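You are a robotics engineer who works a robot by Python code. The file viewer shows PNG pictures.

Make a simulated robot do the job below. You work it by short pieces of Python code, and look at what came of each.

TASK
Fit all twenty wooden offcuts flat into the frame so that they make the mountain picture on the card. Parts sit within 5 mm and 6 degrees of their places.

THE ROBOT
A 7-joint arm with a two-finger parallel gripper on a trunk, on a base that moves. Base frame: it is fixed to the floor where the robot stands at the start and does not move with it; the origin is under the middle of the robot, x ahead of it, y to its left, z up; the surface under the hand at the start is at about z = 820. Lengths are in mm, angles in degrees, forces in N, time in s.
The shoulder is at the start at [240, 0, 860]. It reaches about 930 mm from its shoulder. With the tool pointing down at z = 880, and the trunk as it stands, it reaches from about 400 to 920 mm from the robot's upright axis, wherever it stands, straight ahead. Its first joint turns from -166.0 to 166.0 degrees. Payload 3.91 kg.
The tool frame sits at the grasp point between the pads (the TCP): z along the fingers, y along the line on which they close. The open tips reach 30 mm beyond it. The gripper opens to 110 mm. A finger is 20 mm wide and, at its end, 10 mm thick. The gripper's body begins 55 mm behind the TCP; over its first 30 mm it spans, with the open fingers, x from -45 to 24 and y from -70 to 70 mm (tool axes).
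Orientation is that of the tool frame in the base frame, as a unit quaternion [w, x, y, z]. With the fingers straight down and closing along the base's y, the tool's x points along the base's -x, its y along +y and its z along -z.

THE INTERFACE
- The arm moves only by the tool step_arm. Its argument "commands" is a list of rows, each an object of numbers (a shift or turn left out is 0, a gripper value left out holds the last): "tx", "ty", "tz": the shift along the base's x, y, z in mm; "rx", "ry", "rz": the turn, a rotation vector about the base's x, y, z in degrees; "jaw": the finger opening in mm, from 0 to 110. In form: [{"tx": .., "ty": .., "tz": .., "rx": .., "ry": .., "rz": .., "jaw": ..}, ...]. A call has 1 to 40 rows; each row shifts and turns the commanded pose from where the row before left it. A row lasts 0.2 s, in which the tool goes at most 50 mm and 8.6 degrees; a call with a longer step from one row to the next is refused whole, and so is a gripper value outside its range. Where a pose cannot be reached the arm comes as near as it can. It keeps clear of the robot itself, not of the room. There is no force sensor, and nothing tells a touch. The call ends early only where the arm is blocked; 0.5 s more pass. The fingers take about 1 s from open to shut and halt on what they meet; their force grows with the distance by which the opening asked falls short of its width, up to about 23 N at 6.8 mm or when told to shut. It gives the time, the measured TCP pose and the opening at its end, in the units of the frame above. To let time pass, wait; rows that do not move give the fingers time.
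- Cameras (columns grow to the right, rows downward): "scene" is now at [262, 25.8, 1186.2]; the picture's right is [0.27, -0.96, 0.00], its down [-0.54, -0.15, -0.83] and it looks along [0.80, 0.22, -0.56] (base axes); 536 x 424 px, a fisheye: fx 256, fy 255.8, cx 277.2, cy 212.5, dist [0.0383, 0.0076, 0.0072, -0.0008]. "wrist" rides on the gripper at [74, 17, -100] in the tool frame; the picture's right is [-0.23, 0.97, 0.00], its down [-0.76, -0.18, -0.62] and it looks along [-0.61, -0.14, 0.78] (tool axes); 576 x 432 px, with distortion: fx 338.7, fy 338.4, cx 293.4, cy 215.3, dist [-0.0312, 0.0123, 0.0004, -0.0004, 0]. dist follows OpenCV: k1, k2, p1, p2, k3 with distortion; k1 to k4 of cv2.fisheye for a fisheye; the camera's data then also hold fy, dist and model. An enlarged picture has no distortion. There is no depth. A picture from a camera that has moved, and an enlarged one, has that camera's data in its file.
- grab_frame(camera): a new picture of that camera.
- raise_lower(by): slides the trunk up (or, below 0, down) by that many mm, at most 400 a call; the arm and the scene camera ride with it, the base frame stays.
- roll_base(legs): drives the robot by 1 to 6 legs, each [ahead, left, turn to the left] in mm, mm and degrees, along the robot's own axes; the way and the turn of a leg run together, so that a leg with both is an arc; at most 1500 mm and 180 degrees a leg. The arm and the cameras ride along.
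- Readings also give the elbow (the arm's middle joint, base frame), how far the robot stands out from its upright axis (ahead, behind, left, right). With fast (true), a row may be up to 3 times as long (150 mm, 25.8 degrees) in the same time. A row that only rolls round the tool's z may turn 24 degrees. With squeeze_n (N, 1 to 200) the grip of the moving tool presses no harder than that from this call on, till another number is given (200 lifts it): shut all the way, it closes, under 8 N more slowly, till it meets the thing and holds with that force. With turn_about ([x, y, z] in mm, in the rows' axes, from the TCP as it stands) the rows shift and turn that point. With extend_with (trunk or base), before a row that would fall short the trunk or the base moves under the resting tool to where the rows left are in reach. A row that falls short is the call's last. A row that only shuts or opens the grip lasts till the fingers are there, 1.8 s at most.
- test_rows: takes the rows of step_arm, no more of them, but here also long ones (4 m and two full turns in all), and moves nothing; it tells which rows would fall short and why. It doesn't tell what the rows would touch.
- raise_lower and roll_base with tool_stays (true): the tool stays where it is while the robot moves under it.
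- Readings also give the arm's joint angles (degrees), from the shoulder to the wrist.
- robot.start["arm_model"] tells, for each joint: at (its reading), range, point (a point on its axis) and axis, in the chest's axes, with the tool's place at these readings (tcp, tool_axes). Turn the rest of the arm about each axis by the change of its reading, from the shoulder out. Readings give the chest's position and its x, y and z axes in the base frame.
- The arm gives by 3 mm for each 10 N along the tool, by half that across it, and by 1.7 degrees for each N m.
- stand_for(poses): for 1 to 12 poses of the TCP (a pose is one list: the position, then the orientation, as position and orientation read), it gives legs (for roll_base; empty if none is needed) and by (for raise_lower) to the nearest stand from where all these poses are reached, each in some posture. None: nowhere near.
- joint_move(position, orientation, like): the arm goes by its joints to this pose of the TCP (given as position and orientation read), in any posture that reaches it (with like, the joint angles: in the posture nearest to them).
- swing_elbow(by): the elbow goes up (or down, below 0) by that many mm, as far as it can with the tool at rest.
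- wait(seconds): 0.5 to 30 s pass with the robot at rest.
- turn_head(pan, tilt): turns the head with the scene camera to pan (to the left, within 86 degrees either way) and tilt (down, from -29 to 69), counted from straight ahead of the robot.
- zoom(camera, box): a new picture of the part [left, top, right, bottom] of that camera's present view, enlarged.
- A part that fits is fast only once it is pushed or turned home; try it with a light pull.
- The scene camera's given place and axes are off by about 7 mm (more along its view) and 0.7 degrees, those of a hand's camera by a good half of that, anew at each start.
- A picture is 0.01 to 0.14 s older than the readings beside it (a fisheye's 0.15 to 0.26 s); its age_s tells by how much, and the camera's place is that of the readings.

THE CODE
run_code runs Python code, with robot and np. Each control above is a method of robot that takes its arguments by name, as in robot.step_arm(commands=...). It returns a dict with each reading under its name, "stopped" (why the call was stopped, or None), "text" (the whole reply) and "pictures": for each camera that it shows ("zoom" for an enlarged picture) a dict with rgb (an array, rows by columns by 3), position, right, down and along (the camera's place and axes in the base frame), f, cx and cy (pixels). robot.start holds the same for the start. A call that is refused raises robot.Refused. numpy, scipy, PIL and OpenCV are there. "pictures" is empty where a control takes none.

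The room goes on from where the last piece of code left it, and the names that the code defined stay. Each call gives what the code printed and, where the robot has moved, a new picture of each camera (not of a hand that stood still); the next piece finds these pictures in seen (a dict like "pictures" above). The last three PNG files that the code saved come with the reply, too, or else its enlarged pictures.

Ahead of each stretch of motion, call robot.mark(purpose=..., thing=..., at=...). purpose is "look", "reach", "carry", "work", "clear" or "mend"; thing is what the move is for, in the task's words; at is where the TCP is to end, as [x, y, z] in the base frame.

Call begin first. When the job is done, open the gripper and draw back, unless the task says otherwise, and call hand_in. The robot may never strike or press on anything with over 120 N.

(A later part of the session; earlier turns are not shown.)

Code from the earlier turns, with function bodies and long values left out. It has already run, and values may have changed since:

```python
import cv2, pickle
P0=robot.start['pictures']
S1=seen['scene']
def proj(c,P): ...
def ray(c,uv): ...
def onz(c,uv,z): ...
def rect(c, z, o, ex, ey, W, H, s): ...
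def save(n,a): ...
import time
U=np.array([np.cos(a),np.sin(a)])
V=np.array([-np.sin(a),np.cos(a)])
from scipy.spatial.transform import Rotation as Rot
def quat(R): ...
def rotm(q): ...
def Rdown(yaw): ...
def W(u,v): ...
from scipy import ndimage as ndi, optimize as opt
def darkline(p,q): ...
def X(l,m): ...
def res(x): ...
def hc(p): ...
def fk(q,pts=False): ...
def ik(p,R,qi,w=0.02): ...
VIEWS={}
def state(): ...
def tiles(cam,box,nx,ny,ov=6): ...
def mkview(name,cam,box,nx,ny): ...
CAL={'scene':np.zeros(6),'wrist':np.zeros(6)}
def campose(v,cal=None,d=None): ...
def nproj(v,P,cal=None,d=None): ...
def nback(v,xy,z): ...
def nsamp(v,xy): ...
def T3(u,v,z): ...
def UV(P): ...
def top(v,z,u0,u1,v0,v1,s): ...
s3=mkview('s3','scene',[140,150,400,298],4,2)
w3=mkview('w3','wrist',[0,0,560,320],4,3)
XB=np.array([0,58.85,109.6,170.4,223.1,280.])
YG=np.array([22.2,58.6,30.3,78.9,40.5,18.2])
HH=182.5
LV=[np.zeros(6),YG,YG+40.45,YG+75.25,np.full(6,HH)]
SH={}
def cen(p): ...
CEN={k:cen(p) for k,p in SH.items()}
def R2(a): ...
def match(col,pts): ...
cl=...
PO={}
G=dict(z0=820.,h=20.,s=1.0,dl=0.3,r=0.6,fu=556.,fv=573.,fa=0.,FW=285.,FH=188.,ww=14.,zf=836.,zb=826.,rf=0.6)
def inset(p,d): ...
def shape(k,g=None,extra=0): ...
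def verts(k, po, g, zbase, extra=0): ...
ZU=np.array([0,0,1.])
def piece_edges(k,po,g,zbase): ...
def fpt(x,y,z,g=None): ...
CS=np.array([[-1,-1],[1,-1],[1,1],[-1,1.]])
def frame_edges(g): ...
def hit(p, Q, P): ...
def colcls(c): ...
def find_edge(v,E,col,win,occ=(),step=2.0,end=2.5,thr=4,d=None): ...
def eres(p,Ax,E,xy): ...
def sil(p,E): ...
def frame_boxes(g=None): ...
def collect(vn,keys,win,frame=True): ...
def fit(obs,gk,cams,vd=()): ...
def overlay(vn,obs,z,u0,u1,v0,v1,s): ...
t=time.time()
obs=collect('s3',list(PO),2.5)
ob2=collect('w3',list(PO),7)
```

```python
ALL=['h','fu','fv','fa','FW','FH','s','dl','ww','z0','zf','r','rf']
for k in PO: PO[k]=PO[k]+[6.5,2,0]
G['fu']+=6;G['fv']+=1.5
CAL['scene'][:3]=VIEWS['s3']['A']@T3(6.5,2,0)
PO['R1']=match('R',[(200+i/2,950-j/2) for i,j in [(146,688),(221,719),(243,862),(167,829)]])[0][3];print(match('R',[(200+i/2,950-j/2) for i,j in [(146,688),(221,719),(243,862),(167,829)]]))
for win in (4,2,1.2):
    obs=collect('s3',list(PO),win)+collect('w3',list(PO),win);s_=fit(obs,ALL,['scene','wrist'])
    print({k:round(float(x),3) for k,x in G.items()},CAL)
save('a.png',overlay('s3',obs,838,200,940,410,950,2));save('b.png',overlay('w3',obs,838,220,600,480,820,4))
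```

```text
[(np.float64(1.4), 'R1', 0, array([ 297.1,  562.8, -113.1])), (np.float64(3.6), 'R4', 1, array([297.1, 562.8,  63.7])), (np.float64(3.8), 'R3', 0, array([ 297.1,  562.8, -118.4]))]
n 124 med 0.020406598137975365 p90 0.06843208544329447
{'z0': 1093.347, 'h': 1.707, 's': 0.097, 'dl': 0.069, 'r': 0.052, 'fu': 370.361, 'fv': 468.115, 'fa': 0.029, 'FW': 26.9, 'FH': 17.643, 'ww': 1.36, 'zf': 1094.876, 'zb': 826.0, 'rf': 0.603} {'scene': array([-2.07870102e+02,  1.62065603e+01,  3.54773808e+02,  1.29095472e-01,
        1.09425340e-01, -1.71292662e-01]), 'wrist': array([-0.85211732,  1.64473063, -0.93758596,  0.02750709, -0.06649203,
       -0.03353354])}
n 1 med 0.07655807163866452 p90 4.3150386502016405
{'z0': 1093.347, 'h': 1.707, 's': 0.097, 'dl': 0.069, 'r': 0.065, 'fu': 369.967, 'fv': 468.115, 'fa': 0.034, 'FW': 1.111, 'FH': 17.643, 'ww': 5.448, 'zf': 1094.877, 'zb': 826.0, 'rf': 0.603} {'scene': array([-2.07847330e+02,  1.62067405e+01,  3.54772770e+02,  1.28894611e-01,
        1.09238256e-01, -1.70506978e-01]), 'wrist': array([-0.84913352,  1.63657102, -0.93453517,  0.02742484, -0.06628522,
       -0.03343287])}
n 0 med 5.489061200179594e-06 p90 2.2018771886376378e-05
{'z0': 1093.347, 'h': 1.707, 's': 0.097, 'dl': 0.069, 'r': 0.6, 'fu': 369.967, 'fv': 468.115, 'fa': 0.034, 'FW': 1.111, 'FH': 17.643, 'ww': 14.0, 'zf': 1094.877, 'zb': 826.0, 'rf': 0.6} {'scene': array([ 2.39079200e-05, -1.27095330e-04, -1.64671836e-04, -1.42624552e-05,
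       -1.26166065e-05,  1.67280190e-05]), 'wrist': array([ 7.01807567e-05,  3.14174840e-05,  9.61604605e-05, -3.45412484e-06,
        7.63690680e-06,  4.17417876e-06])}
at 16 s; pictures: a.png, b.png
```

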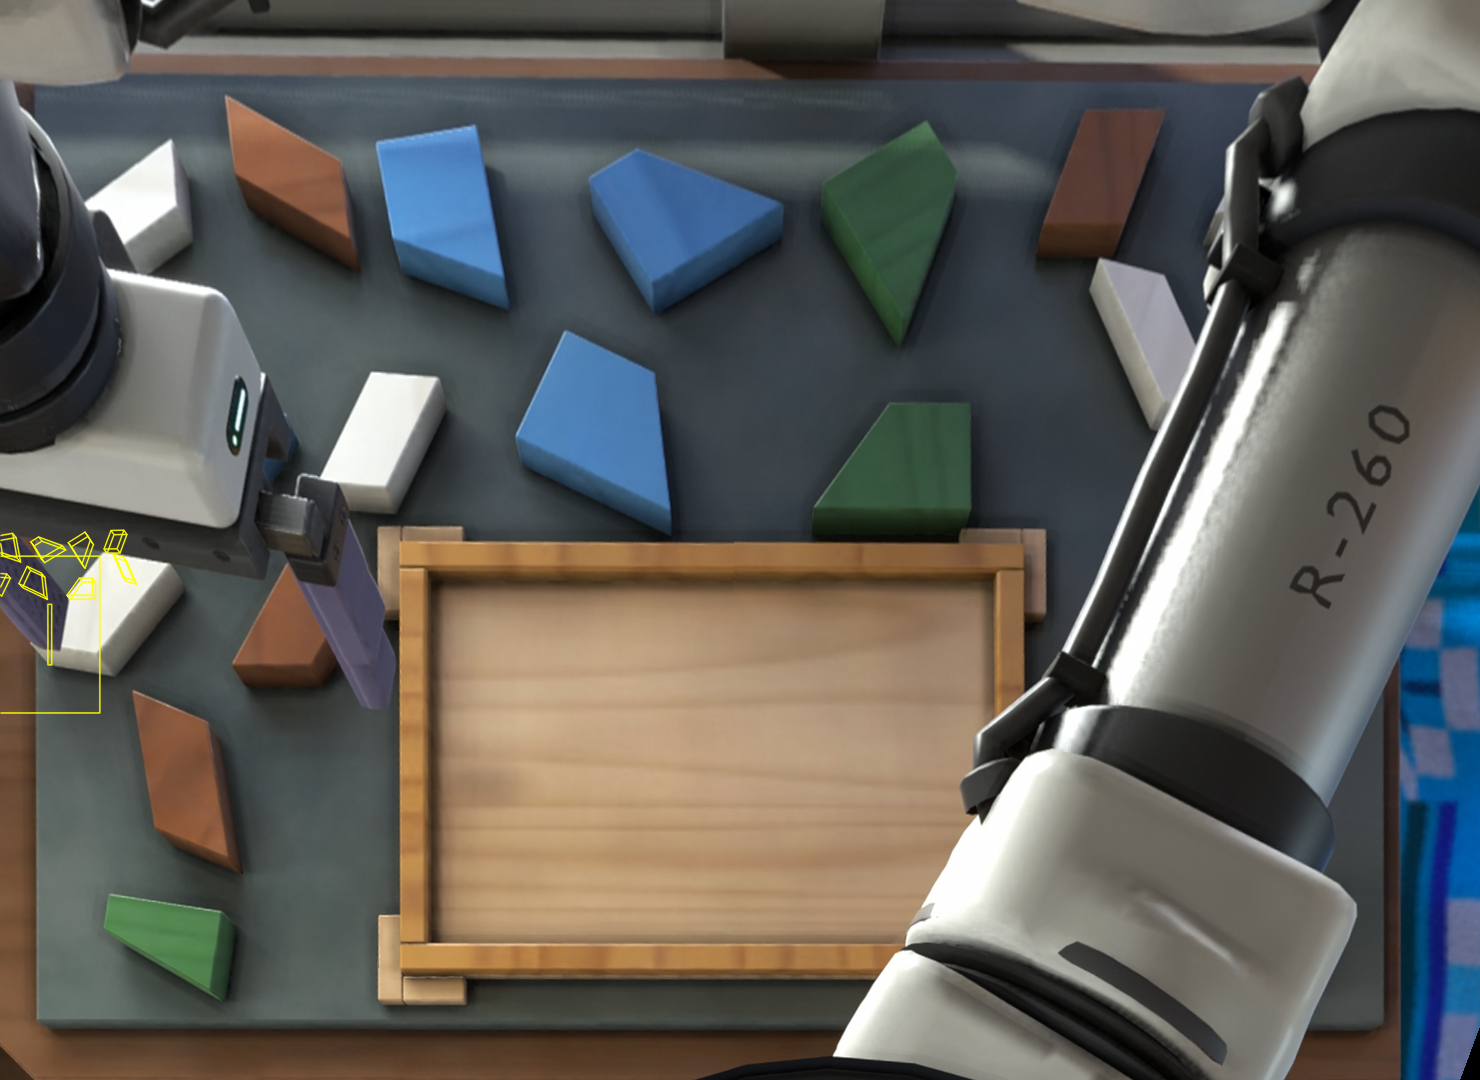

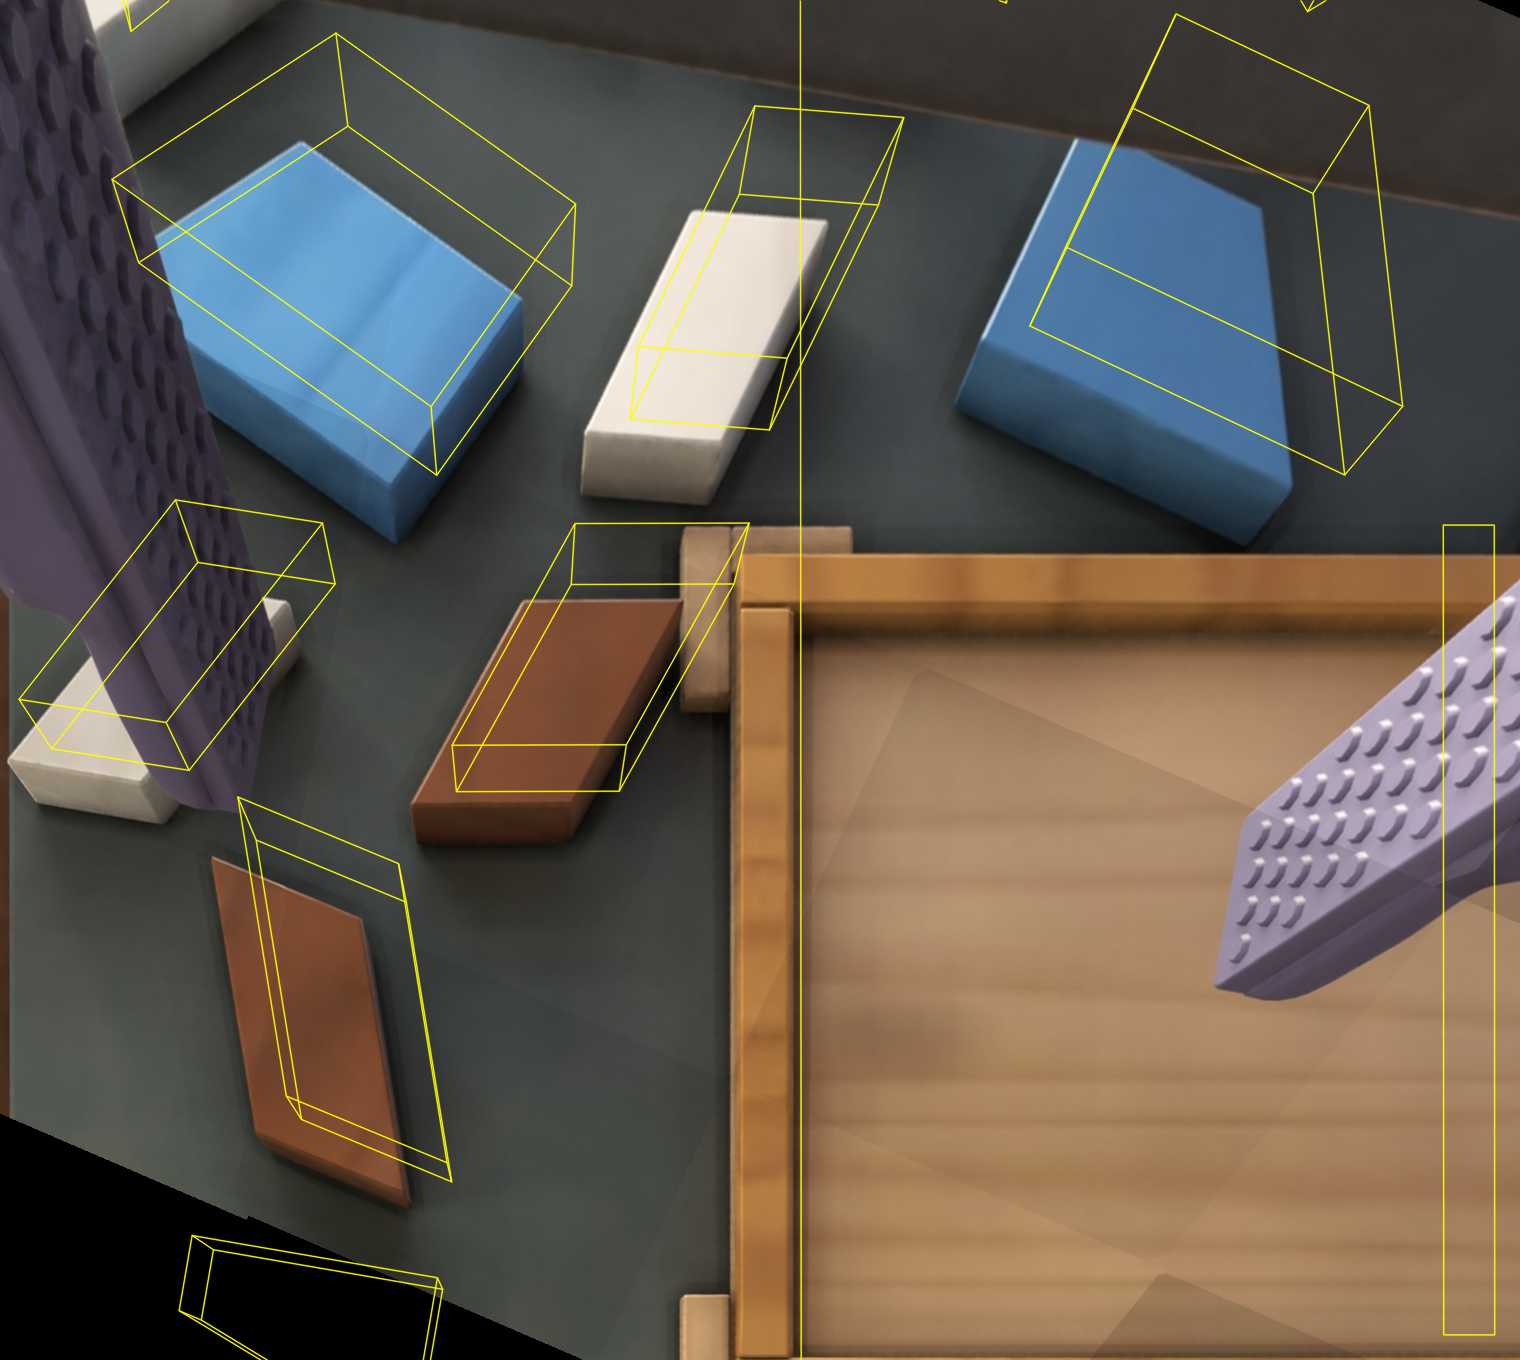

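```python
def ares(p,Ax,E,xy):
    return eres(p,Ax,E,xy)/np.linalg.norm((E[0]+E[1])/2-p)
def rob(r): return np.sign(r)*np.sqrt(np.log1p(r*r))
SIG={'scene':0.2/750,'wrist':0.15/300}
def fit(obs,gk,cams):
    ks=sorted({o[1] for o in obs}-{'F'})
    x0=np.r_[[G[k] for k in gk],*[CAL[c] for c in cams],*[PO[k] for k in ks]]
    def un(x):
        g=dict(G);g.update(zip(gk,x));i=len(gk);cal=dict(CAL)
        for c in cams: cal[c]=x[i:i+6];i+=6
        return g,cal,{k:x[i+3*j:i+3*j+3] for j,k in enumerate(ks)}
    def f(x,mode):
        g,cal,po=un(x);ED={k:piece_edges(k,po[k],g,g['z0']) for k in ks};ED['F']=frame_edges(g);cp={n:campose(VIEWS[n],cal) for n in {o[0] for o in obs}}
        r=np.concatenate([ares(*cp[n],ED[k][i],xy[[0,len(xy)//2,-1]])/SIG[VIEWS[n]['cam']] for n,k,i,xy in obs])
        if mode==2: return r
        r=rob(r) if mode else np.sign(r)*np.sqrt(2*(np.sqrt(1+r*r)-1))
        return np.r_[r,cal['scene']/[4,4,6,.5,.5,.5],cal['wrist']/[2,2,3,.3,.3,.3],(g['r']-.4)/.2,(g['rf']-.4)/.2,(g['ww']-14)/1,(g['z0']-820)/3]
    s=opt.least_squares(f,x0,args=(0,),x_scale='jac',max_nfev=8);s=opt.least_squares(f,s.x,args=(1,),x_scale='jac',max_nfev=8)
    g,cal,po=un(s.x);G.update(g);CAL.update(cal);PO.update(po);r=f(s.x,2)
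    print('n',len(obs),'med',np.median(abs(r)),'p90',np.percentile(abs(r),90));return r.reshape(-1,3)
G=dict(z0=820.,h=18.,s=1.01,dl=0.4,r=0.4,fu=562.,fv=574.5,fa=0.,FW=285.5,FH=187.5,ww=14.,zf=836.,zb=826.,rf=0.4)
CAL={'scene':np.zeros(6),'wrist':np.zeros(6)};CAL['scene'][:3]=VIEWS['s3']['A']@T3(6.5,2,0)
PO={}
for c,p in cl:
    m=match(c,[(206.5+i/2,951-j/2) for i,j in p])
    if m[0][2]==0: PO[m[0][1]]=m[0][3]
PO['W1']=np.array([264.,845.,3.]);PO['R1']=np.array([297.1,562.8,-113.1]);PO['B5']=np.array([301.,745.,-124.7])
for win in (4,2,1.2):
    obs=collect('s3',list(PO),win)+collect('w3',list(PO),win);s_=fit(obs,ALL,['scene','wrist'])
    print({k:round(float(x),3) for k,x in G.items()},CAL)
for o_,r_ in zip(obs,s_):
    if abs(r_).max()>2.5: print(o_[:3],r_.round(1))
save('a.png',overlay('s3',obs,838,200,940,410,950,2));save('b.png',overlay('w3',obs,838,220,600,480,820,4))
```

```text
n 121 med 0.4605661124998034 p90 2.291449533079677
{'z0': 821.018, 'h': 18.138, 's': 1.027, 'dl': 0.488, 'r': 0.498, 'fu': 563.0, 'fv': 573.989, 'fa': -0.018, 'FW': 288.303, 'FH': 188.606, 'ww': 13.116, 'zf': 835.426, 'zb': 826.0, 'rf': 0.435} {'scene': array([ 1.78822058, -1.30779144, -1.47980158, -0.06642743,  0.40435649,
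       -0.21183972]), 'wrist': array([ 0.34929825, -0.72268145,  0.91623029,  0.16404882, -0.16283922,
       -0.08833497])}
n 124 med 0.45238298948231503 p90 2.5421110213368947
{'z0': 820.863, 'h': 18.102, 's': 1.025, 'dl': 0.436, 'r': 0.507, 'fu': 563.089, 'fv': 573.416, 'fa': 0.023, 'FW': 288.247, 'FH': 188.433, 'ww': 13.04, 'zf': 835.594, 'zb': 826.0, 'rf': 0.438} {'scene': array([ 1.50427702, -0.76747416, -1.53086226, -0.06151834,  0.43145207,
       -0.22993058]), 'wrist': array([ 0.32407142, -0.53078395,  0.85232856,  0.26387787, -0.20790265,
       -0.1453204 ])}
n 123 med 0.4046560221536883 p90 1.7510673194463537
{'z0': 820.871, 'h': 18.05, 's': 1.027, 'dl': 0.492, 'r': 0.447, 'fu': 563.136, 'fv': 573.77, 'fa': 0.017, 'FW': 288.415, 'FH': 188.407, 'ww': 12.887, 'zf': 835.897, 'zb': 826.0, 'rf': 0.429} {'scene': array([ 1.75939337,  0.3443805 , -1.59054156,  0.04201277,  0.41665272,
       -0.21987644]), 'wrist': array([ 0.46680562, -0.28675767,  0.85776106,  0.25662663, -0.21138436,
       -0.16805177])}
('s3', 'R4', 8) [-3.8 -3.8 -1.3]
('s3', 'G3', 0) [-3.3 -4.2 -3.9]
('s3', 'R5', 5) [-3.  -0.2 -0. ]
('s3', 'W3', 8) [ 0.3 -2.8 -1.2]
('s3', 'W5', 7) [ 0.4 -0.  -4.8]
('s3', 'B1', 10) [-2.5  0.4  0.5]
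('s3', 'G4', 11) [-1.  -1.4 -2.7]
('s3', 'R1', 7) [-5.5 -5.8 -5.5]
('s3', 'G5', 2) [-2.5  0.8  0.5]
('s3', 'W2', 1) [-0.6 -3.  -5.6]
('s3', 'F', 0) [-4.8 -4.2 -3.4]
('w3', 'W5', 4) [-4.8 -4.  -3.4]
('w3', 'B1', 6) [-3.1 -3.1 -3.6]
('w3', 'G4', 3) [-3.3 -0.8  2.2]
('w3', 'R2', 5) [ 3.3  0.2 -0.9]
at 16 s; pictures: a.png, b.png
```

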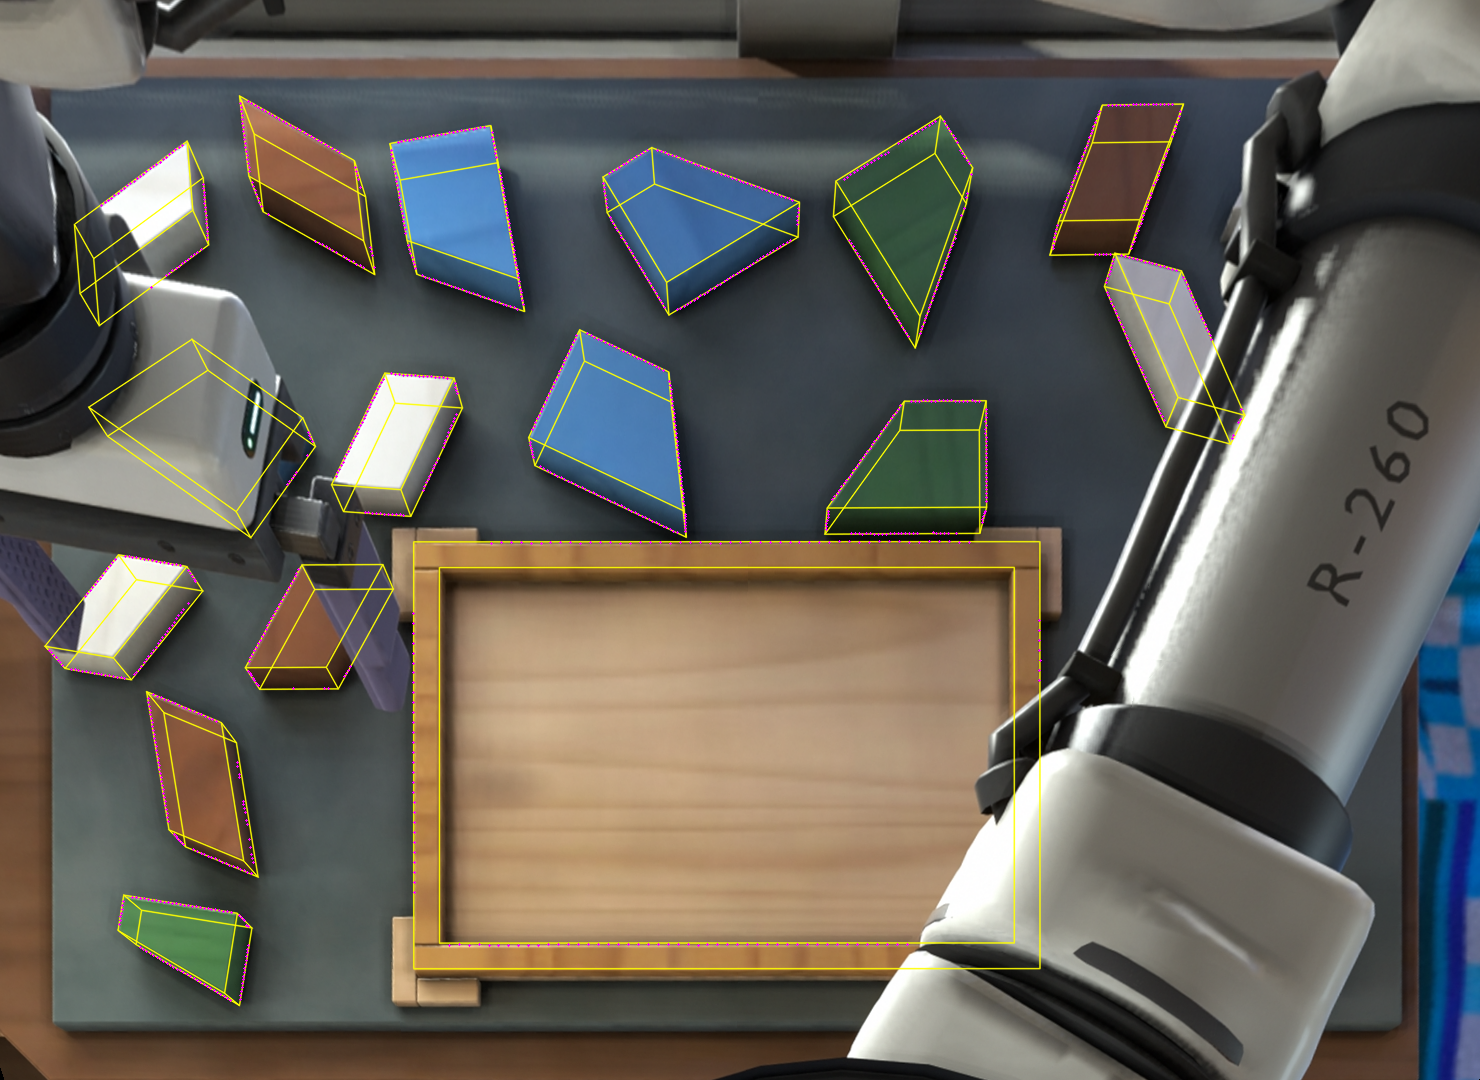

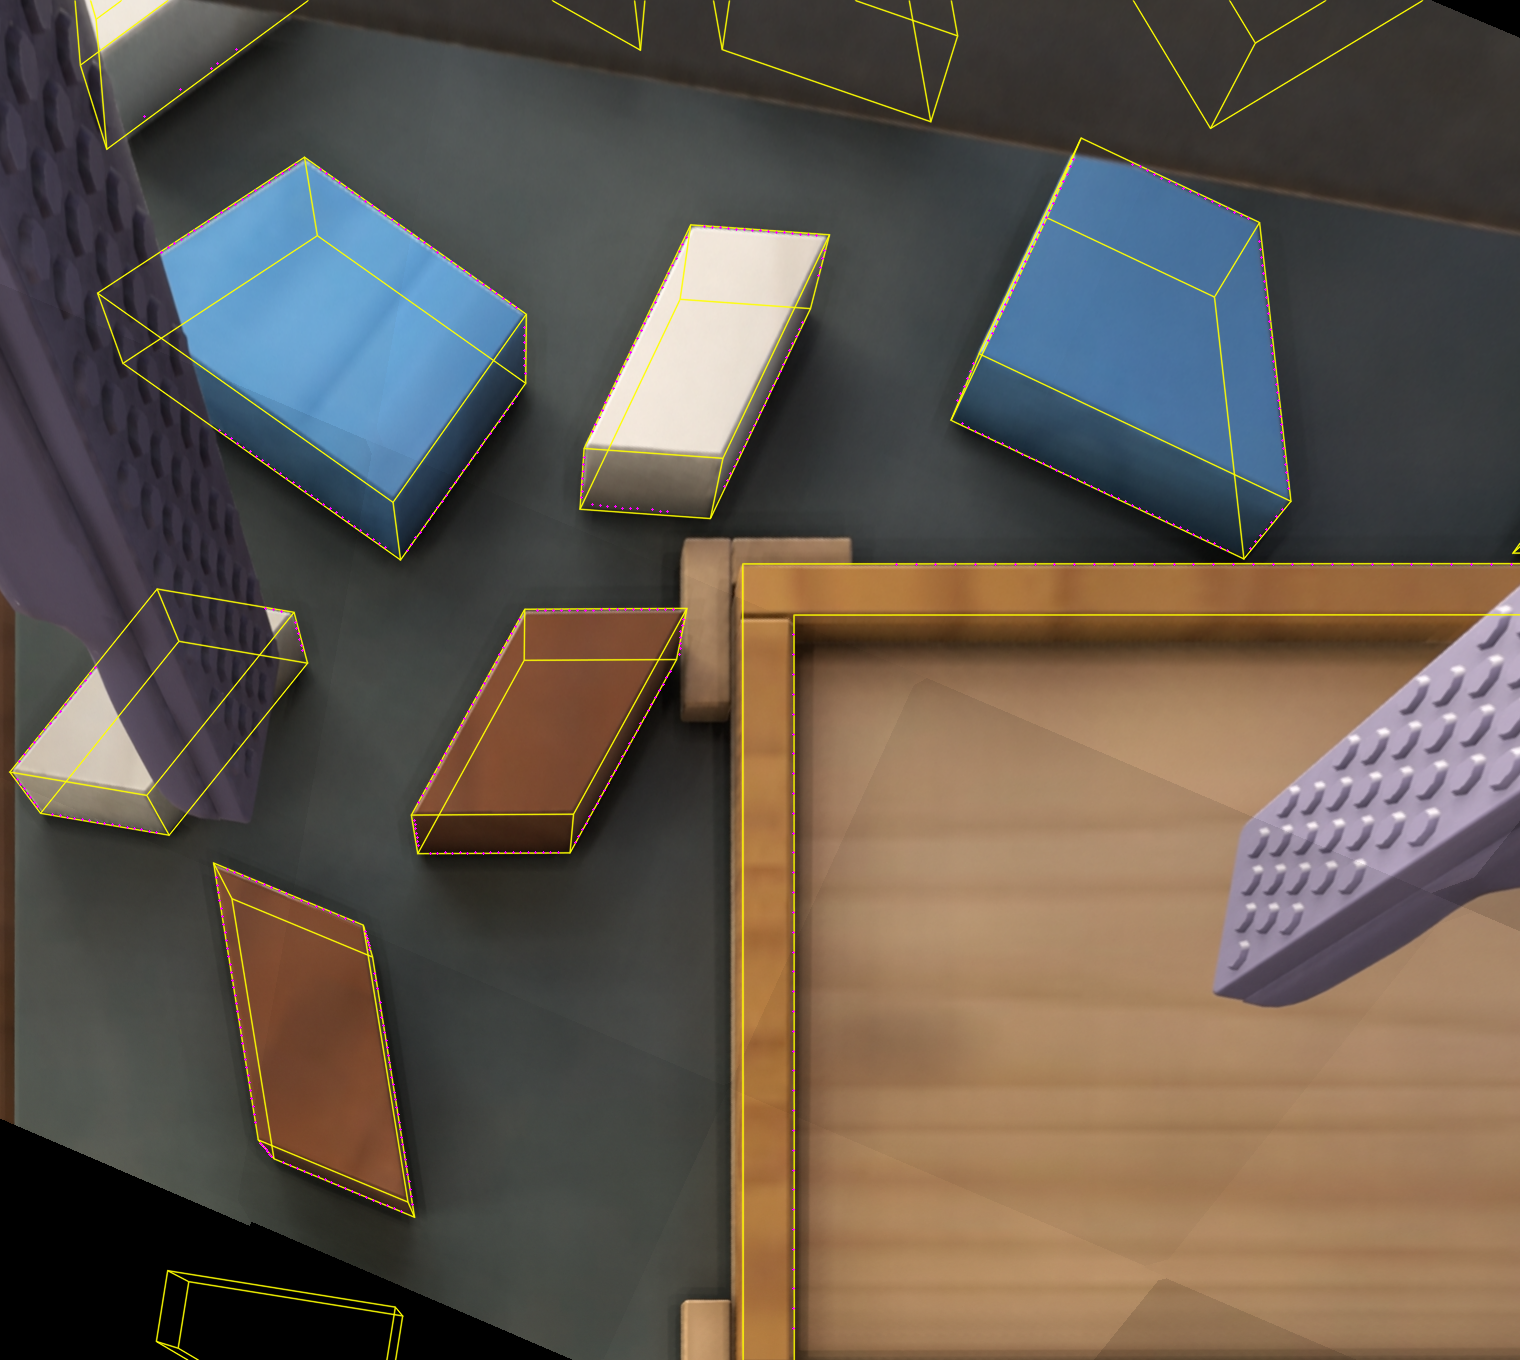

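```python
SC3=robot.grab_frame(camera='scene')['pictures']['scene']
zw=robot.zoom(camera='scene',box=[200,60,380,190])['pictures']['zoom']
save('a.png',cv2.resize(zw['rgb'],None,fx=2,fy=2))
def wallrect(c,vv):
    I,J=np.meshgrid(np.arange(900),np.arange(450));P=T3(100+I,vv+0*I,1250.-J);uv=proj(c,P).astype(np.float32)
    return cv2.remap(c['rgb'],uv[...,0],uv[...,1],cv2.INTER_CUBIC)
save('b.png',np.vstack([wallrect(c,940) for c in (P0['scene'],S1,SC3)]))
f1=robot.zoom(camera='wrist',box=[120,165,216,237])['pictures']['zoom'];f2=robot.zoom(camera='wrist',box=[420,105,516,177])['pictures']['zoom']
save('c.png',np.vstack([cv2.resize(f['rgb'],None,fx=1.6,fy=1.6,interpolation=cv2.INTER_CUBIC) for f in (f1,f2)]))
print(f1['rgb'].shape,f2['rgb'].shape)
```

```text
(435, 576, 3) (435, 576, 3)
at 16 s; pictures: a.png, b.png, c.png
```

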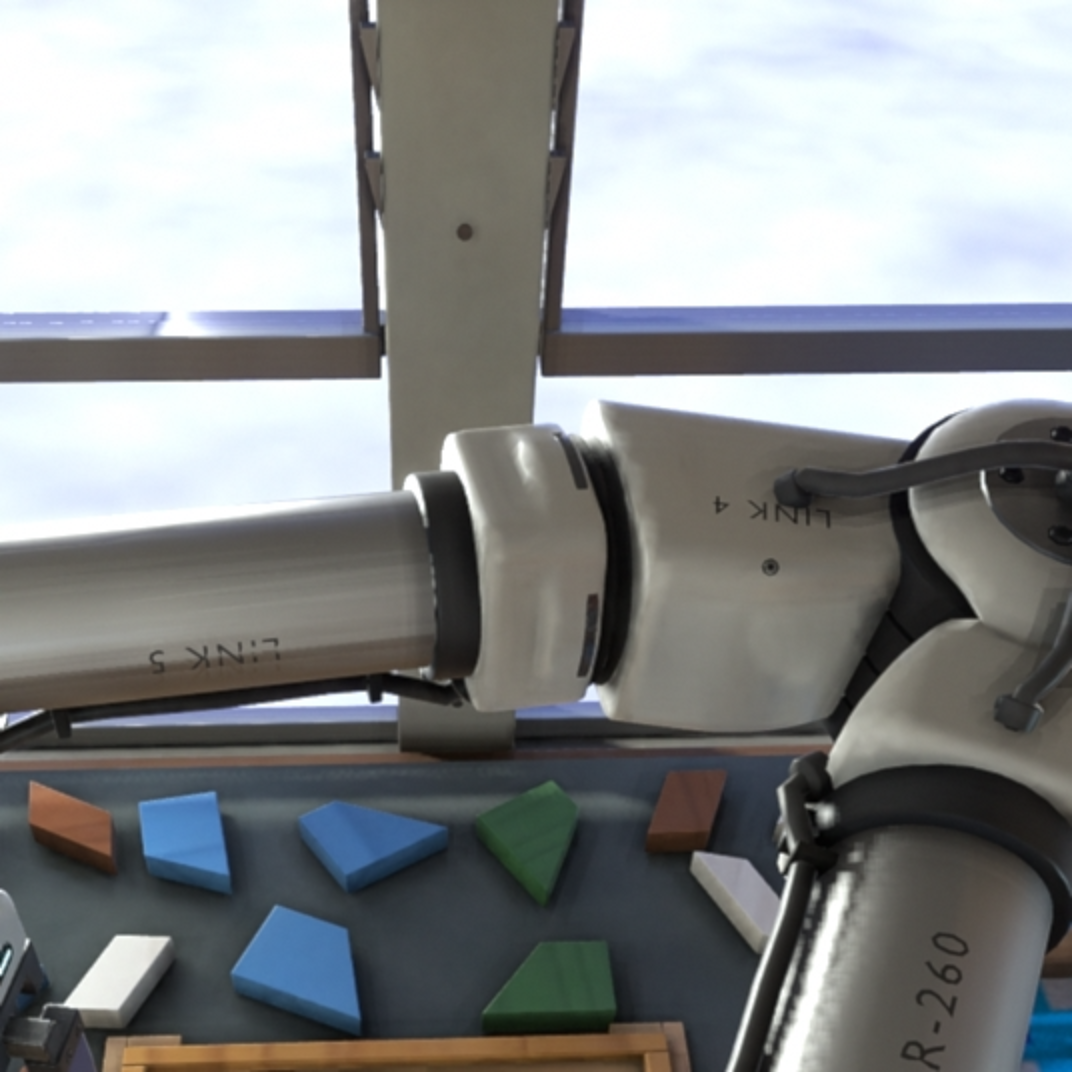

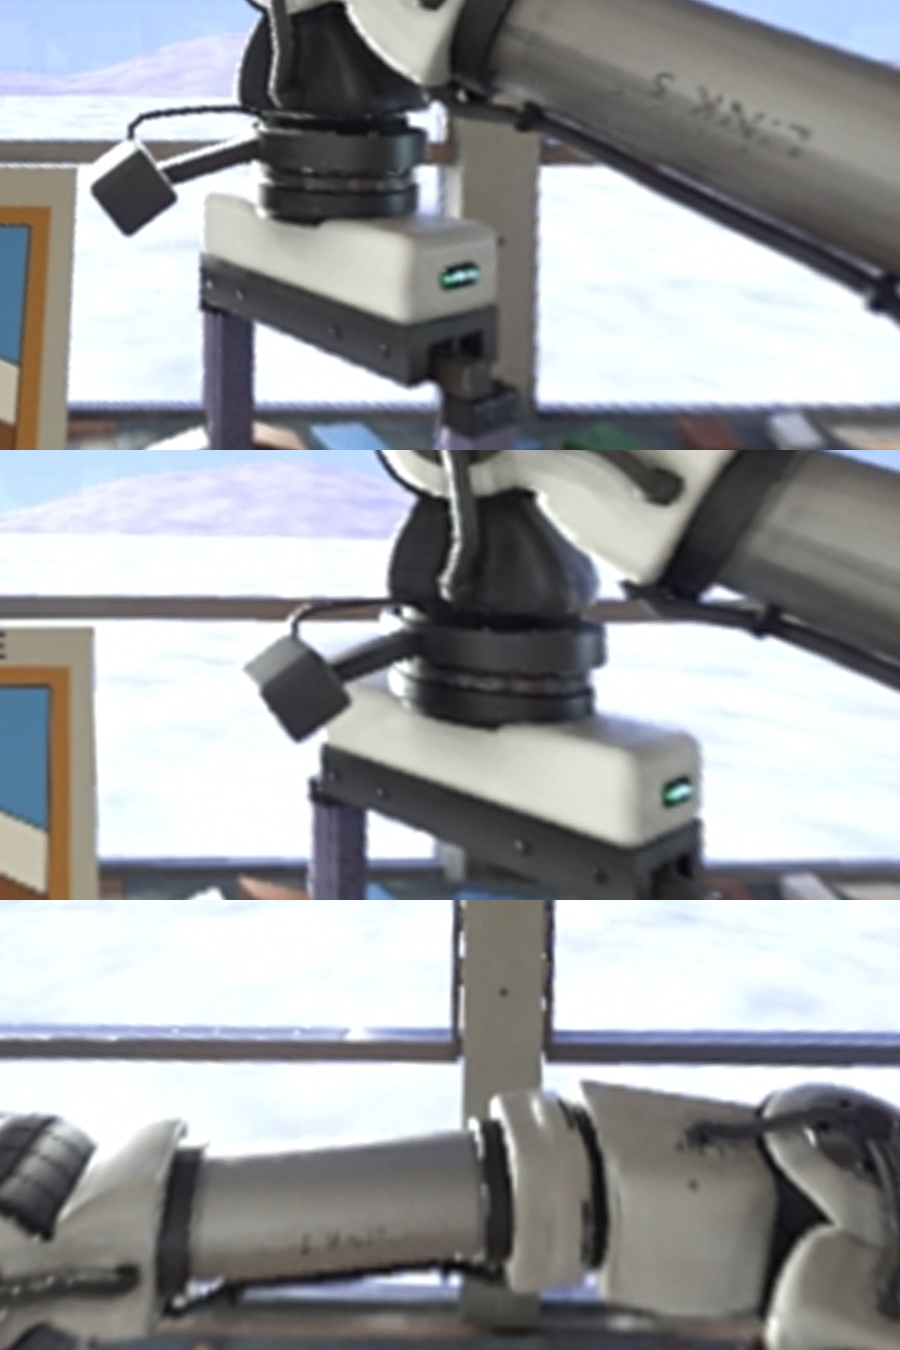

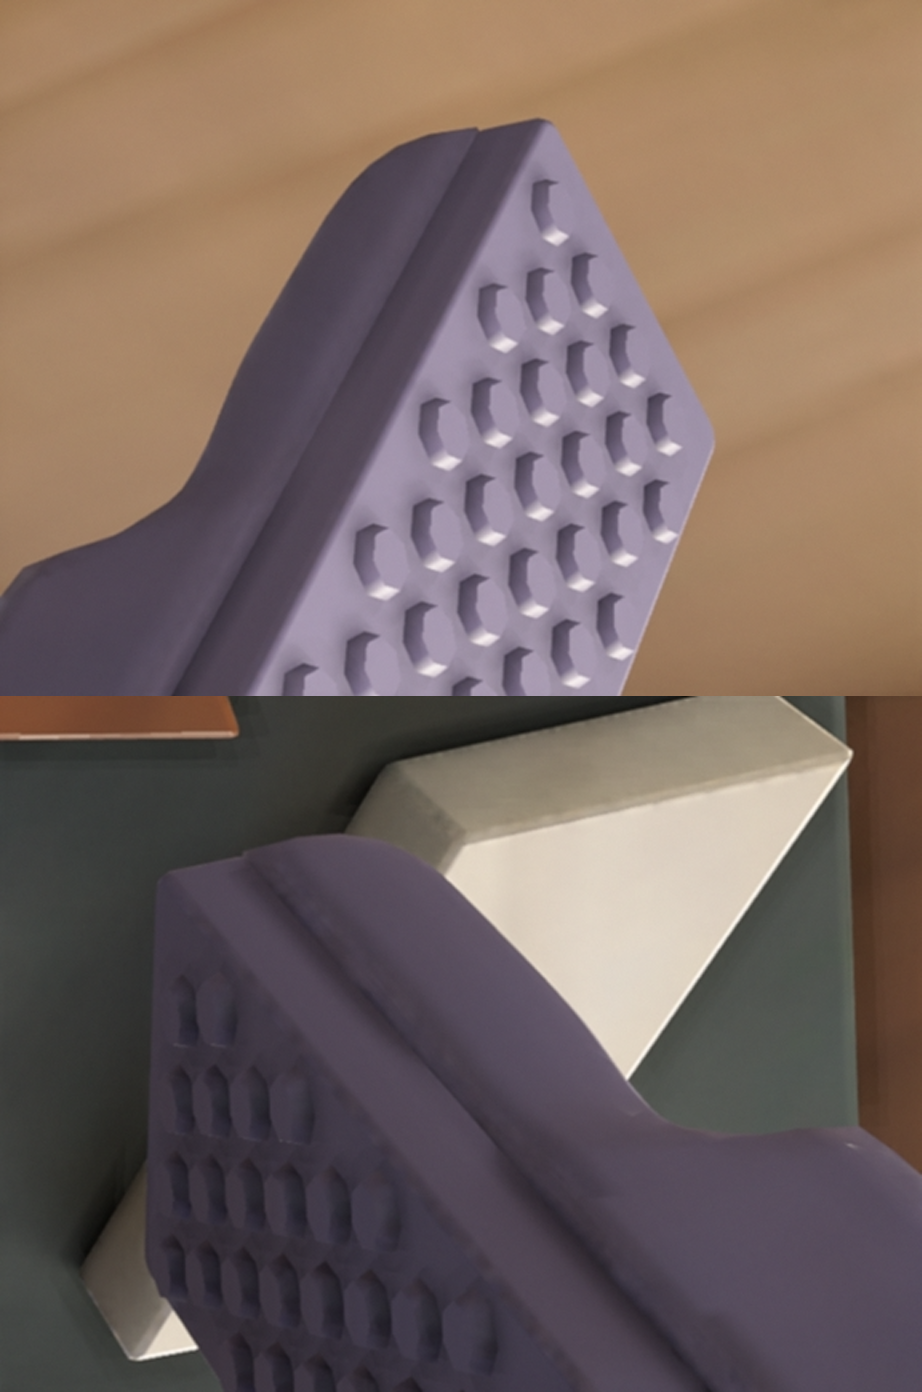

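```python
for pos,q,c in (([495.5,252.2,1020.4],[0,-.001,1,0],P0['wrist']),([592,266,1020],[0,-.421,.907,0],f1)):
    R=rotm(q);print((c['position']-pos)@R,(np.array([c['right'],c['down'],c['along']])@R).round(4))
R=rotm([0,-.421,.907,0]);AT=VIEWS['w3']['A']@R;CT=(f1['position']-[592,266,1020])@R
for f,pts,y in ((f1,[(545,117),(716,441)],-54.9),(f2,[(160,178),(146,566)],54.9)):
    for p in pts:
        d=np.array([((p[0]+.5)/1.6-.5-f['cx'])/f['f'],((p[1]+.5)/1.6-.5-f['cy'])/f['f'],1])@AT
        print(CT+d*(y-CT[1])/d[1])
FT=[f1,f2]
r=robot.test_rows(commands=[{'tx':0}]);print(r)
```

```text
[ 75.16704963  16.55036705 -99.2       ] [[-2.292e-01  9.733e-01  5.000e-04]
 [-7.598e-01 -1.787e-01 -6.250e-01]
 [-6.083e-01 -1.436e-01  7.805e-01]]
[ 73.94970347  17.63211153 -99.4       ] [[-0.2264  0.974   0.    ]
 [-0.7618 -0.177  -0.6232]
 [-0.607  -0.1411  0.782 ]]
[  4.07017467 -54.9         35.76509538]
[-16.72998115 -54.9         35.85034   ]
[17.02984152 54.9        10.73094217]
[ 0.44304904 54.9        10.78865344]
{'stopped': None, 'text': 'every row is in reach', 'every row is in reach': '', 'pictures': {}}
at 16 s; pictures: scene, wrist
```

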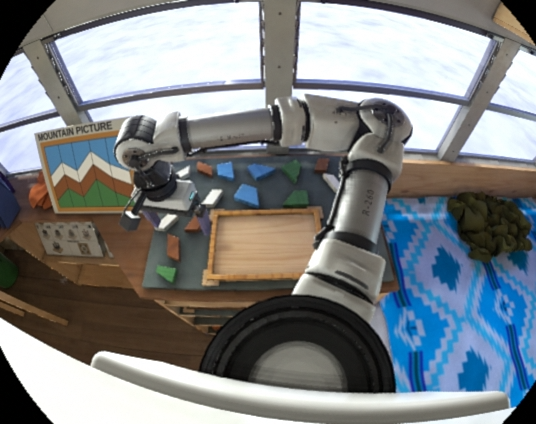

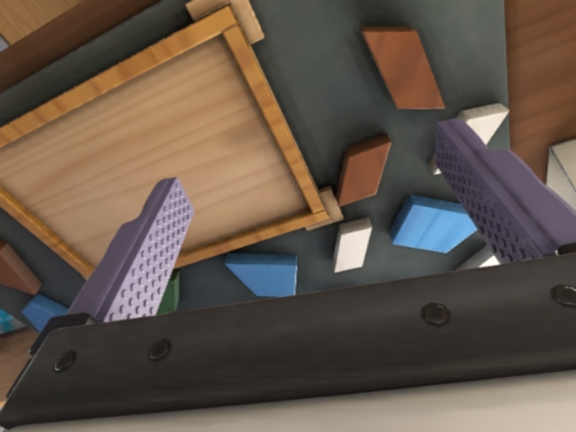

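```python
CMD=np.r_[UV([592,266,1020.]),1020.,79.8]
def rows_of(path,start=None):
    # path: list of (u,v,z,psi[,jaw])
    cur=np.array(CMD if start is None else start,float);rows=[]
    for p in path:
        d=np.array(p[:4],float)-cur;xy=d[0]*U+d[1]*V
        r={'tx':float(xy[0]),'ty':float(xy[1]),'tz':float(d[2]),'rz':float(d[3])}
        if len(p)>4 and p[4] is not None: r['jaw']=float(p[4])
        rows.append(r);cur=np.array(p[:4],float)
    return rows
def tst(path): return robot.test_rows(commands=rows_of(path))['text']
print(CMD)
for p in [(562,500,902,90),(562,500,902,-90),(562,500,870,90),(562,500,870,-90),(562,492,902,-90),(620,505,902,-90),(677,490,902,-90),(505,498,902,90),(855,880,902,60),(855,880,862,60),(265,845,862,40),(860,480,902,0)]:
    print(p,tst([(300,490,902,80),(p[0],600,902,p[3]),p]))
```

```text
[ 379.68703904  526.36275741 1020.           79.8       ]
(562, 500, 902, 90) every row is in reach
(562, 500, 902, -90) every row is in reach
(562, 500, 870, 90) every row is in reach
(562, 500, 870, -90) every row is in reach
(562, 492, 902, -90) would fall short: row 3 (row 3: joint 4 at its end (1 is at the shoulder); short by 6.0 mm and 0.0 degrees; the last pose is in reach with the trunk moved by -150.0 mm; with extend_with the robot looks for a place from which the rows are in reach)
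(620, 505, 902, -90) every row is in reach
(677, 490, 902, -90) every row is in reach
(505, 498, 902, 90) every row is in reach
(855, 880, 902, 60) every row is in reach
(855, 880, 862, 60) every row is in reach
(265, 845, 862, 40) every row is in reach
(860, 480, 902, 0) every row is in reach
at 16 s; pictures: scene, wrist
```

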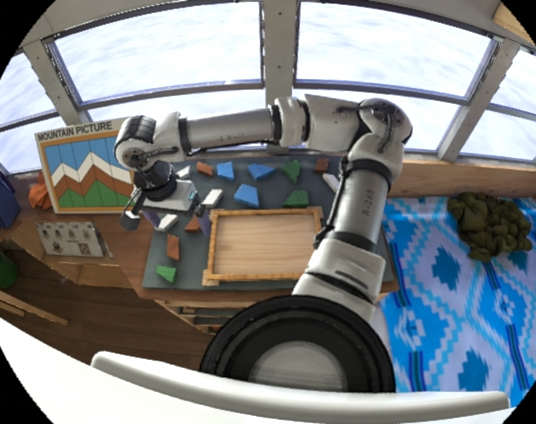

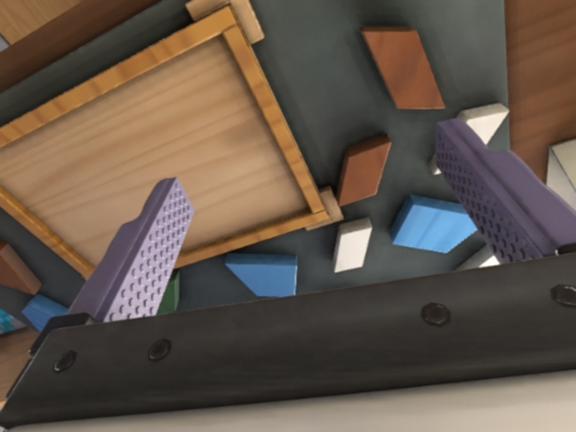

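```python
SHO=np.array([582.2,231.])
def grip(k):
    p=shape(k)
    if k[0] in 'RW':
        e=p[1]-p[0];a=np.degrees(np.arctan2(e[1],e[0]))+90;n=R2(a)@[1,0];return np.zeros(2),a,float(np.ptp(p@n))
    x=(p[0,0]+p[1,0])/2;lo=max(p[0,1],p[1,1]);hi=min(p[2,1],p[3,1])
    y=(lo+hi)/2 if hi-lo<20 else np.clip(0,lo+9,hi-9)
    return np.array([x,y]),0.,float(p[1,0]-p[0,0])
def wrap(a,c=0): return (a-c+180)%360-180+c
def toolfor(k,po,near):
    gp,ga,w=grip(k);c=po[:2]+R2(po[2])@gp;psi=(po[2]+ga-90-near+90)%180-90+near;return c,psi,w
def ramp(n,k=2.):
    i=np.arange(n)+.5;w=np.minimum(1,np.minimum(i,n-i)/k);return np.cumsum(w)/w.sum()
def travel(goal,zc=None,jaw=None,jaw_at=0.15,vmax=42,clear=0.8):
    # rise to zc, cross while turning, come down to goal; phases overlap
    s=CMD.copy();g=np.array(goal,float);zc=max(s[2],g[2]) if zc is None else zc
    mid=(s[:2]+g[:2])/2;out=(mid-SHO)/np.linalg.norm(mid-SHO);tt=np.linspace(0,1,41)[:,None]
    need=np.minimum(290,np.minimum(np.linalg.norm(s[:2]-SHO)+60*tt[:,0],np.linalg.norm(g[:2]-SHO)+60*(1-tt[:,0])))
    for b in range(0,200,4):
        cv=lambda t,b=b:(1-t)*s[:2]+t*g[:2]+4*t*(1-t)*b*out
        if (np.linalg.norm(cv(tt)-SHO,axis=1)>=need-.01).all(): break
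    L=np.linalg.norm(np.diff(cv(tt),axis=0),axis=1).sum();dp=g[3]-s[3];path=[]
    up=zc-s[2]
    if up>6: path+=[np.r_[s[:2],s[2]+up*f,s[3]] for f in (0.12,0.42,clear)]
    n=3
    while True:
        h=ramp(n);d=np.diff(np.r_[0,h]).max()
        if d*L<=vmax and d*abs(dp)<=8.3 and d*abs(g[2]-zc)<22: break
        n+=1
    for i,t in enumerate(h):
        z=zc+(g[2]-zc)*t**2 if not(up>6 and i==0) else zc-up*(1-clear)*.25
        path.append(np.r_[cv(t),z,s[3]+dp*t])
    j0=(3 if up>6 else 0)+int(jaw_at*n)
    return [list(p)+[jaw if (jaw is not None and i>=j0) else None] for i,p in enumerate(path)]
LOG=[]
def go(path,**kw):
    global CMD,LAST
    rows=rows_of(path);assert len(rows)<=40,len(rows)
    t=robot.test_rows(commands=rows)['text']
    if t!='every row is in reach': raise RuntimeError(t)
    r=robot.step_arm(commands=rows,**kw);CMD=np.array(path[-1][:4],float);LAST=r;LOG.append((CMD.copy(),{k:v for k,v in r.items() if k!='pictures'}))
    R=rotm(r['orientation']);e=Rot.from_matrix(R@Rdown(CMD[3]-30).T).as_rotvec(degrees=True)
    print('t',r['time_s'],'cmd',CMD.round(2),'err',(np.r_[UV(r['position']),r['position'][2]]-CMD[:3]).round(2),'rot',np.r_[UV(e),e[2]].round(2),'jaw',r['grip_width'],'q',np.round(r['joint angles']).astype(int),'trunk',r['trunk travel left (down, up)'][1],'STOP '+str(r['stopped']) if r['stopped'] else '')
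    if r['stopped']: raise RuntimeError(r['text'])
    return r
def mark(p,thing,g): robot.mark(purpose=p,thing=thing,at=[round(float(x),1) for x in T3(g[0],g[1],g[2])])
NAME={k:f"{dict(G='green',R='brown',W='white',B='blue')[k[0]]} offcut of column {k[1]}" for k in SH}
for k in SH: print(k,[np.round(x,1) for x in grip(k)],end='; ')
c,psi,w=toolfor('G5',PO['G5'],80);print(c,psi,w)
mark('reach',NAME['G5'],[*c,863])
r=go(travel([*c,905,psi],jaw=w+14));print(r['text'])
```

```text
G1 [array([-4.5, -8.6]), np.float64(0.0), np.float64(59.5)]; G2 [array([ 2.8, -1.8]), np.float64(0.0), np.float64(51.1)]; G3 [array([-4.6, -8. ]), np.float64(0.0), np.float64(61.5)]; G4 [array([2.9, 0. ]), np.float64(0.0), np.float64(53.1)]; G5 [array([ 3.7, -6.4]), np.float64(0.0), np.float64(57.5)]; R1 [array([0., 0.]), np.float64(121.7), np.float64(34.3)]; R2 [array([0., 0.]), np.float64(60.9), np.float64(35.3)]; R3 [array([0., 0.]), np.float64(128.6), np.float64(31.5)]; R4 [array([0., 0.]), np.float64(53.9), np.float64(32.6)]; R5 [array([0., 0.]), np.float64(68.6), np.float64(37.7)]; W1 [array([0., 0.]), np.float64(121.7), np.float64(29.4)]; W2 [array([0., 0.]), np.float64(60.9), np.float64(30.2)]; W3 [array([0., 0.]), np.float64(128.6), np.float64(26.9)]; W4 [array([0., 0.]), np.float64(53.9), np.float64(27.9)]; W5 [array([0., 0.]), np.float64(68.6), np.float64(32.3)]; B1 [array([2.7, 0. ]), np.float64(0.0), np.float64(59.5)]; B2 [array([-2.,  0.]), np.float64(0.0), np.float64(51.1)]; B3 [array([4.8, 9.1]), np.float64(0.0), np.float64(61.5)]; B4 [array([-3.6,  5.9]), np.float64(0.0), np.float64(53.1)]; B5 [array([-1.4,  0. ]), np.float64(0.0), np.float64(57.5)]; [289.03421989 488.93833516] 80.90570984004219 57.450841421551154
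t 18.5 cmd [289.03 488.94 905.    80.91] err [-0.57  0.23 -0.2 ] rot [-0.1  -0.35 -0.24] jaw 72.0 q [  3  91 -99 125 -94  83 -59] trunk 7.0 
time_s: 18.5
position: [494.4, 279.4, 904.8]
orientation: [0.001, -0.428, 0.904, -0.003]
grip_width: 72.0
joint angles: [3.1, 91.1, -98.6, 124.9, -93.9, 82.6, -58.9]
elbow: [841.2, 194.4, 1156.0]
joints allow a turn about the tool's z of: [240.0, -110.0]
trunk travel left (down, up): [-675.0, 7.0]
robot x, y, heading: [464.5, -276.1, 49.8]
stands out: [667.0, 340.0, 392.0, 340.0]
chest position: [555.1, -167.4, 1159.1]
chest axes: [[0.646, 0.7634, 0.0], [-0.7634, 0.646, 0.0], [0.0, 0.0, 1.0]]
head pan, tilt: [8.1, 55.0]
at 19 s; pictures: scene, wrist
```

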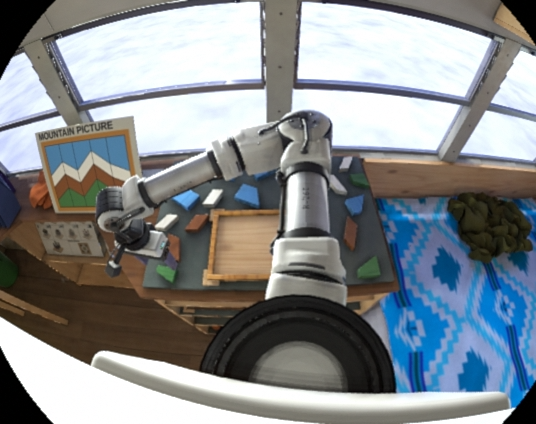

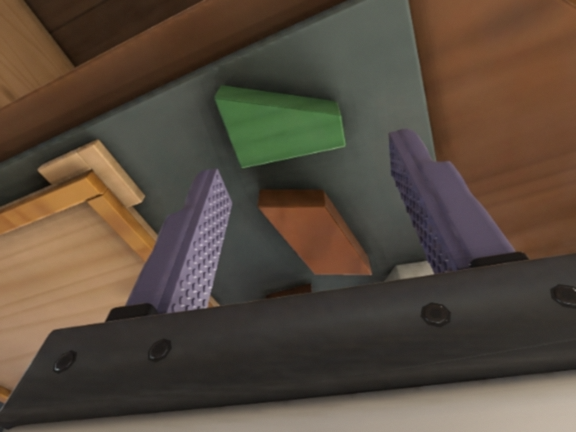

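```python
s4=mkview('s4','scene',[140,150,400,298],4,2)
def wview(name,box=(0,0,560,320),nx=4,ny=3):
    v=mkview(name,'wrist',list(box),nx,ny);v['cmd']=CMD.copy();v['read']={k:x for k,x in LAST.items() if k!='pictures'};return v
w4=wview('w4')
VIEWS['w3']['cmd']=np.r_[UV([592,266,1020.]),1020.,79.8];VIEWS['w3']['read']={'position':[592,266,1020.],'orientation':[0,-.421,.907,0],'grip_width':109.8}
f3=robot.zoom(camera='wrist',box=[160,157,256,229])['pictures']['zoom'];f4=robot.zoom(camera='wrist',box=[372,115,468,187])['pictures']['zoom']
save('c.png',np.vstack([cv2.resize(f['rgb'],None,fx=1.6,fy=1.6,interpolation=cv2.INTER_CUBIC) for f in (f3,f4)]))
save('a.png',overlay('s4',[],839,200,940,410,950,2));save('b.png',overlay('w4',[],839,220,600,400,700,4))
R=rotm(LAST['orientation']);print(s4['position'],(f3['position']-LAST['position'])@R,(w4['A']@R).round(4))
```

```text
[ 614.9  -79.4 1452.6] [ 74.32602333  19.46917564 -99.26773623] [[-2.264e-01  9.740e-01 -7.000e-04]
 [-7.621e-01 -1.776e-01 -6.226e-01]
 [-6.066e-01 -1.404e-01  7.825e-01]]
at 19 s; pictures: c.png, a.png, b.png
```

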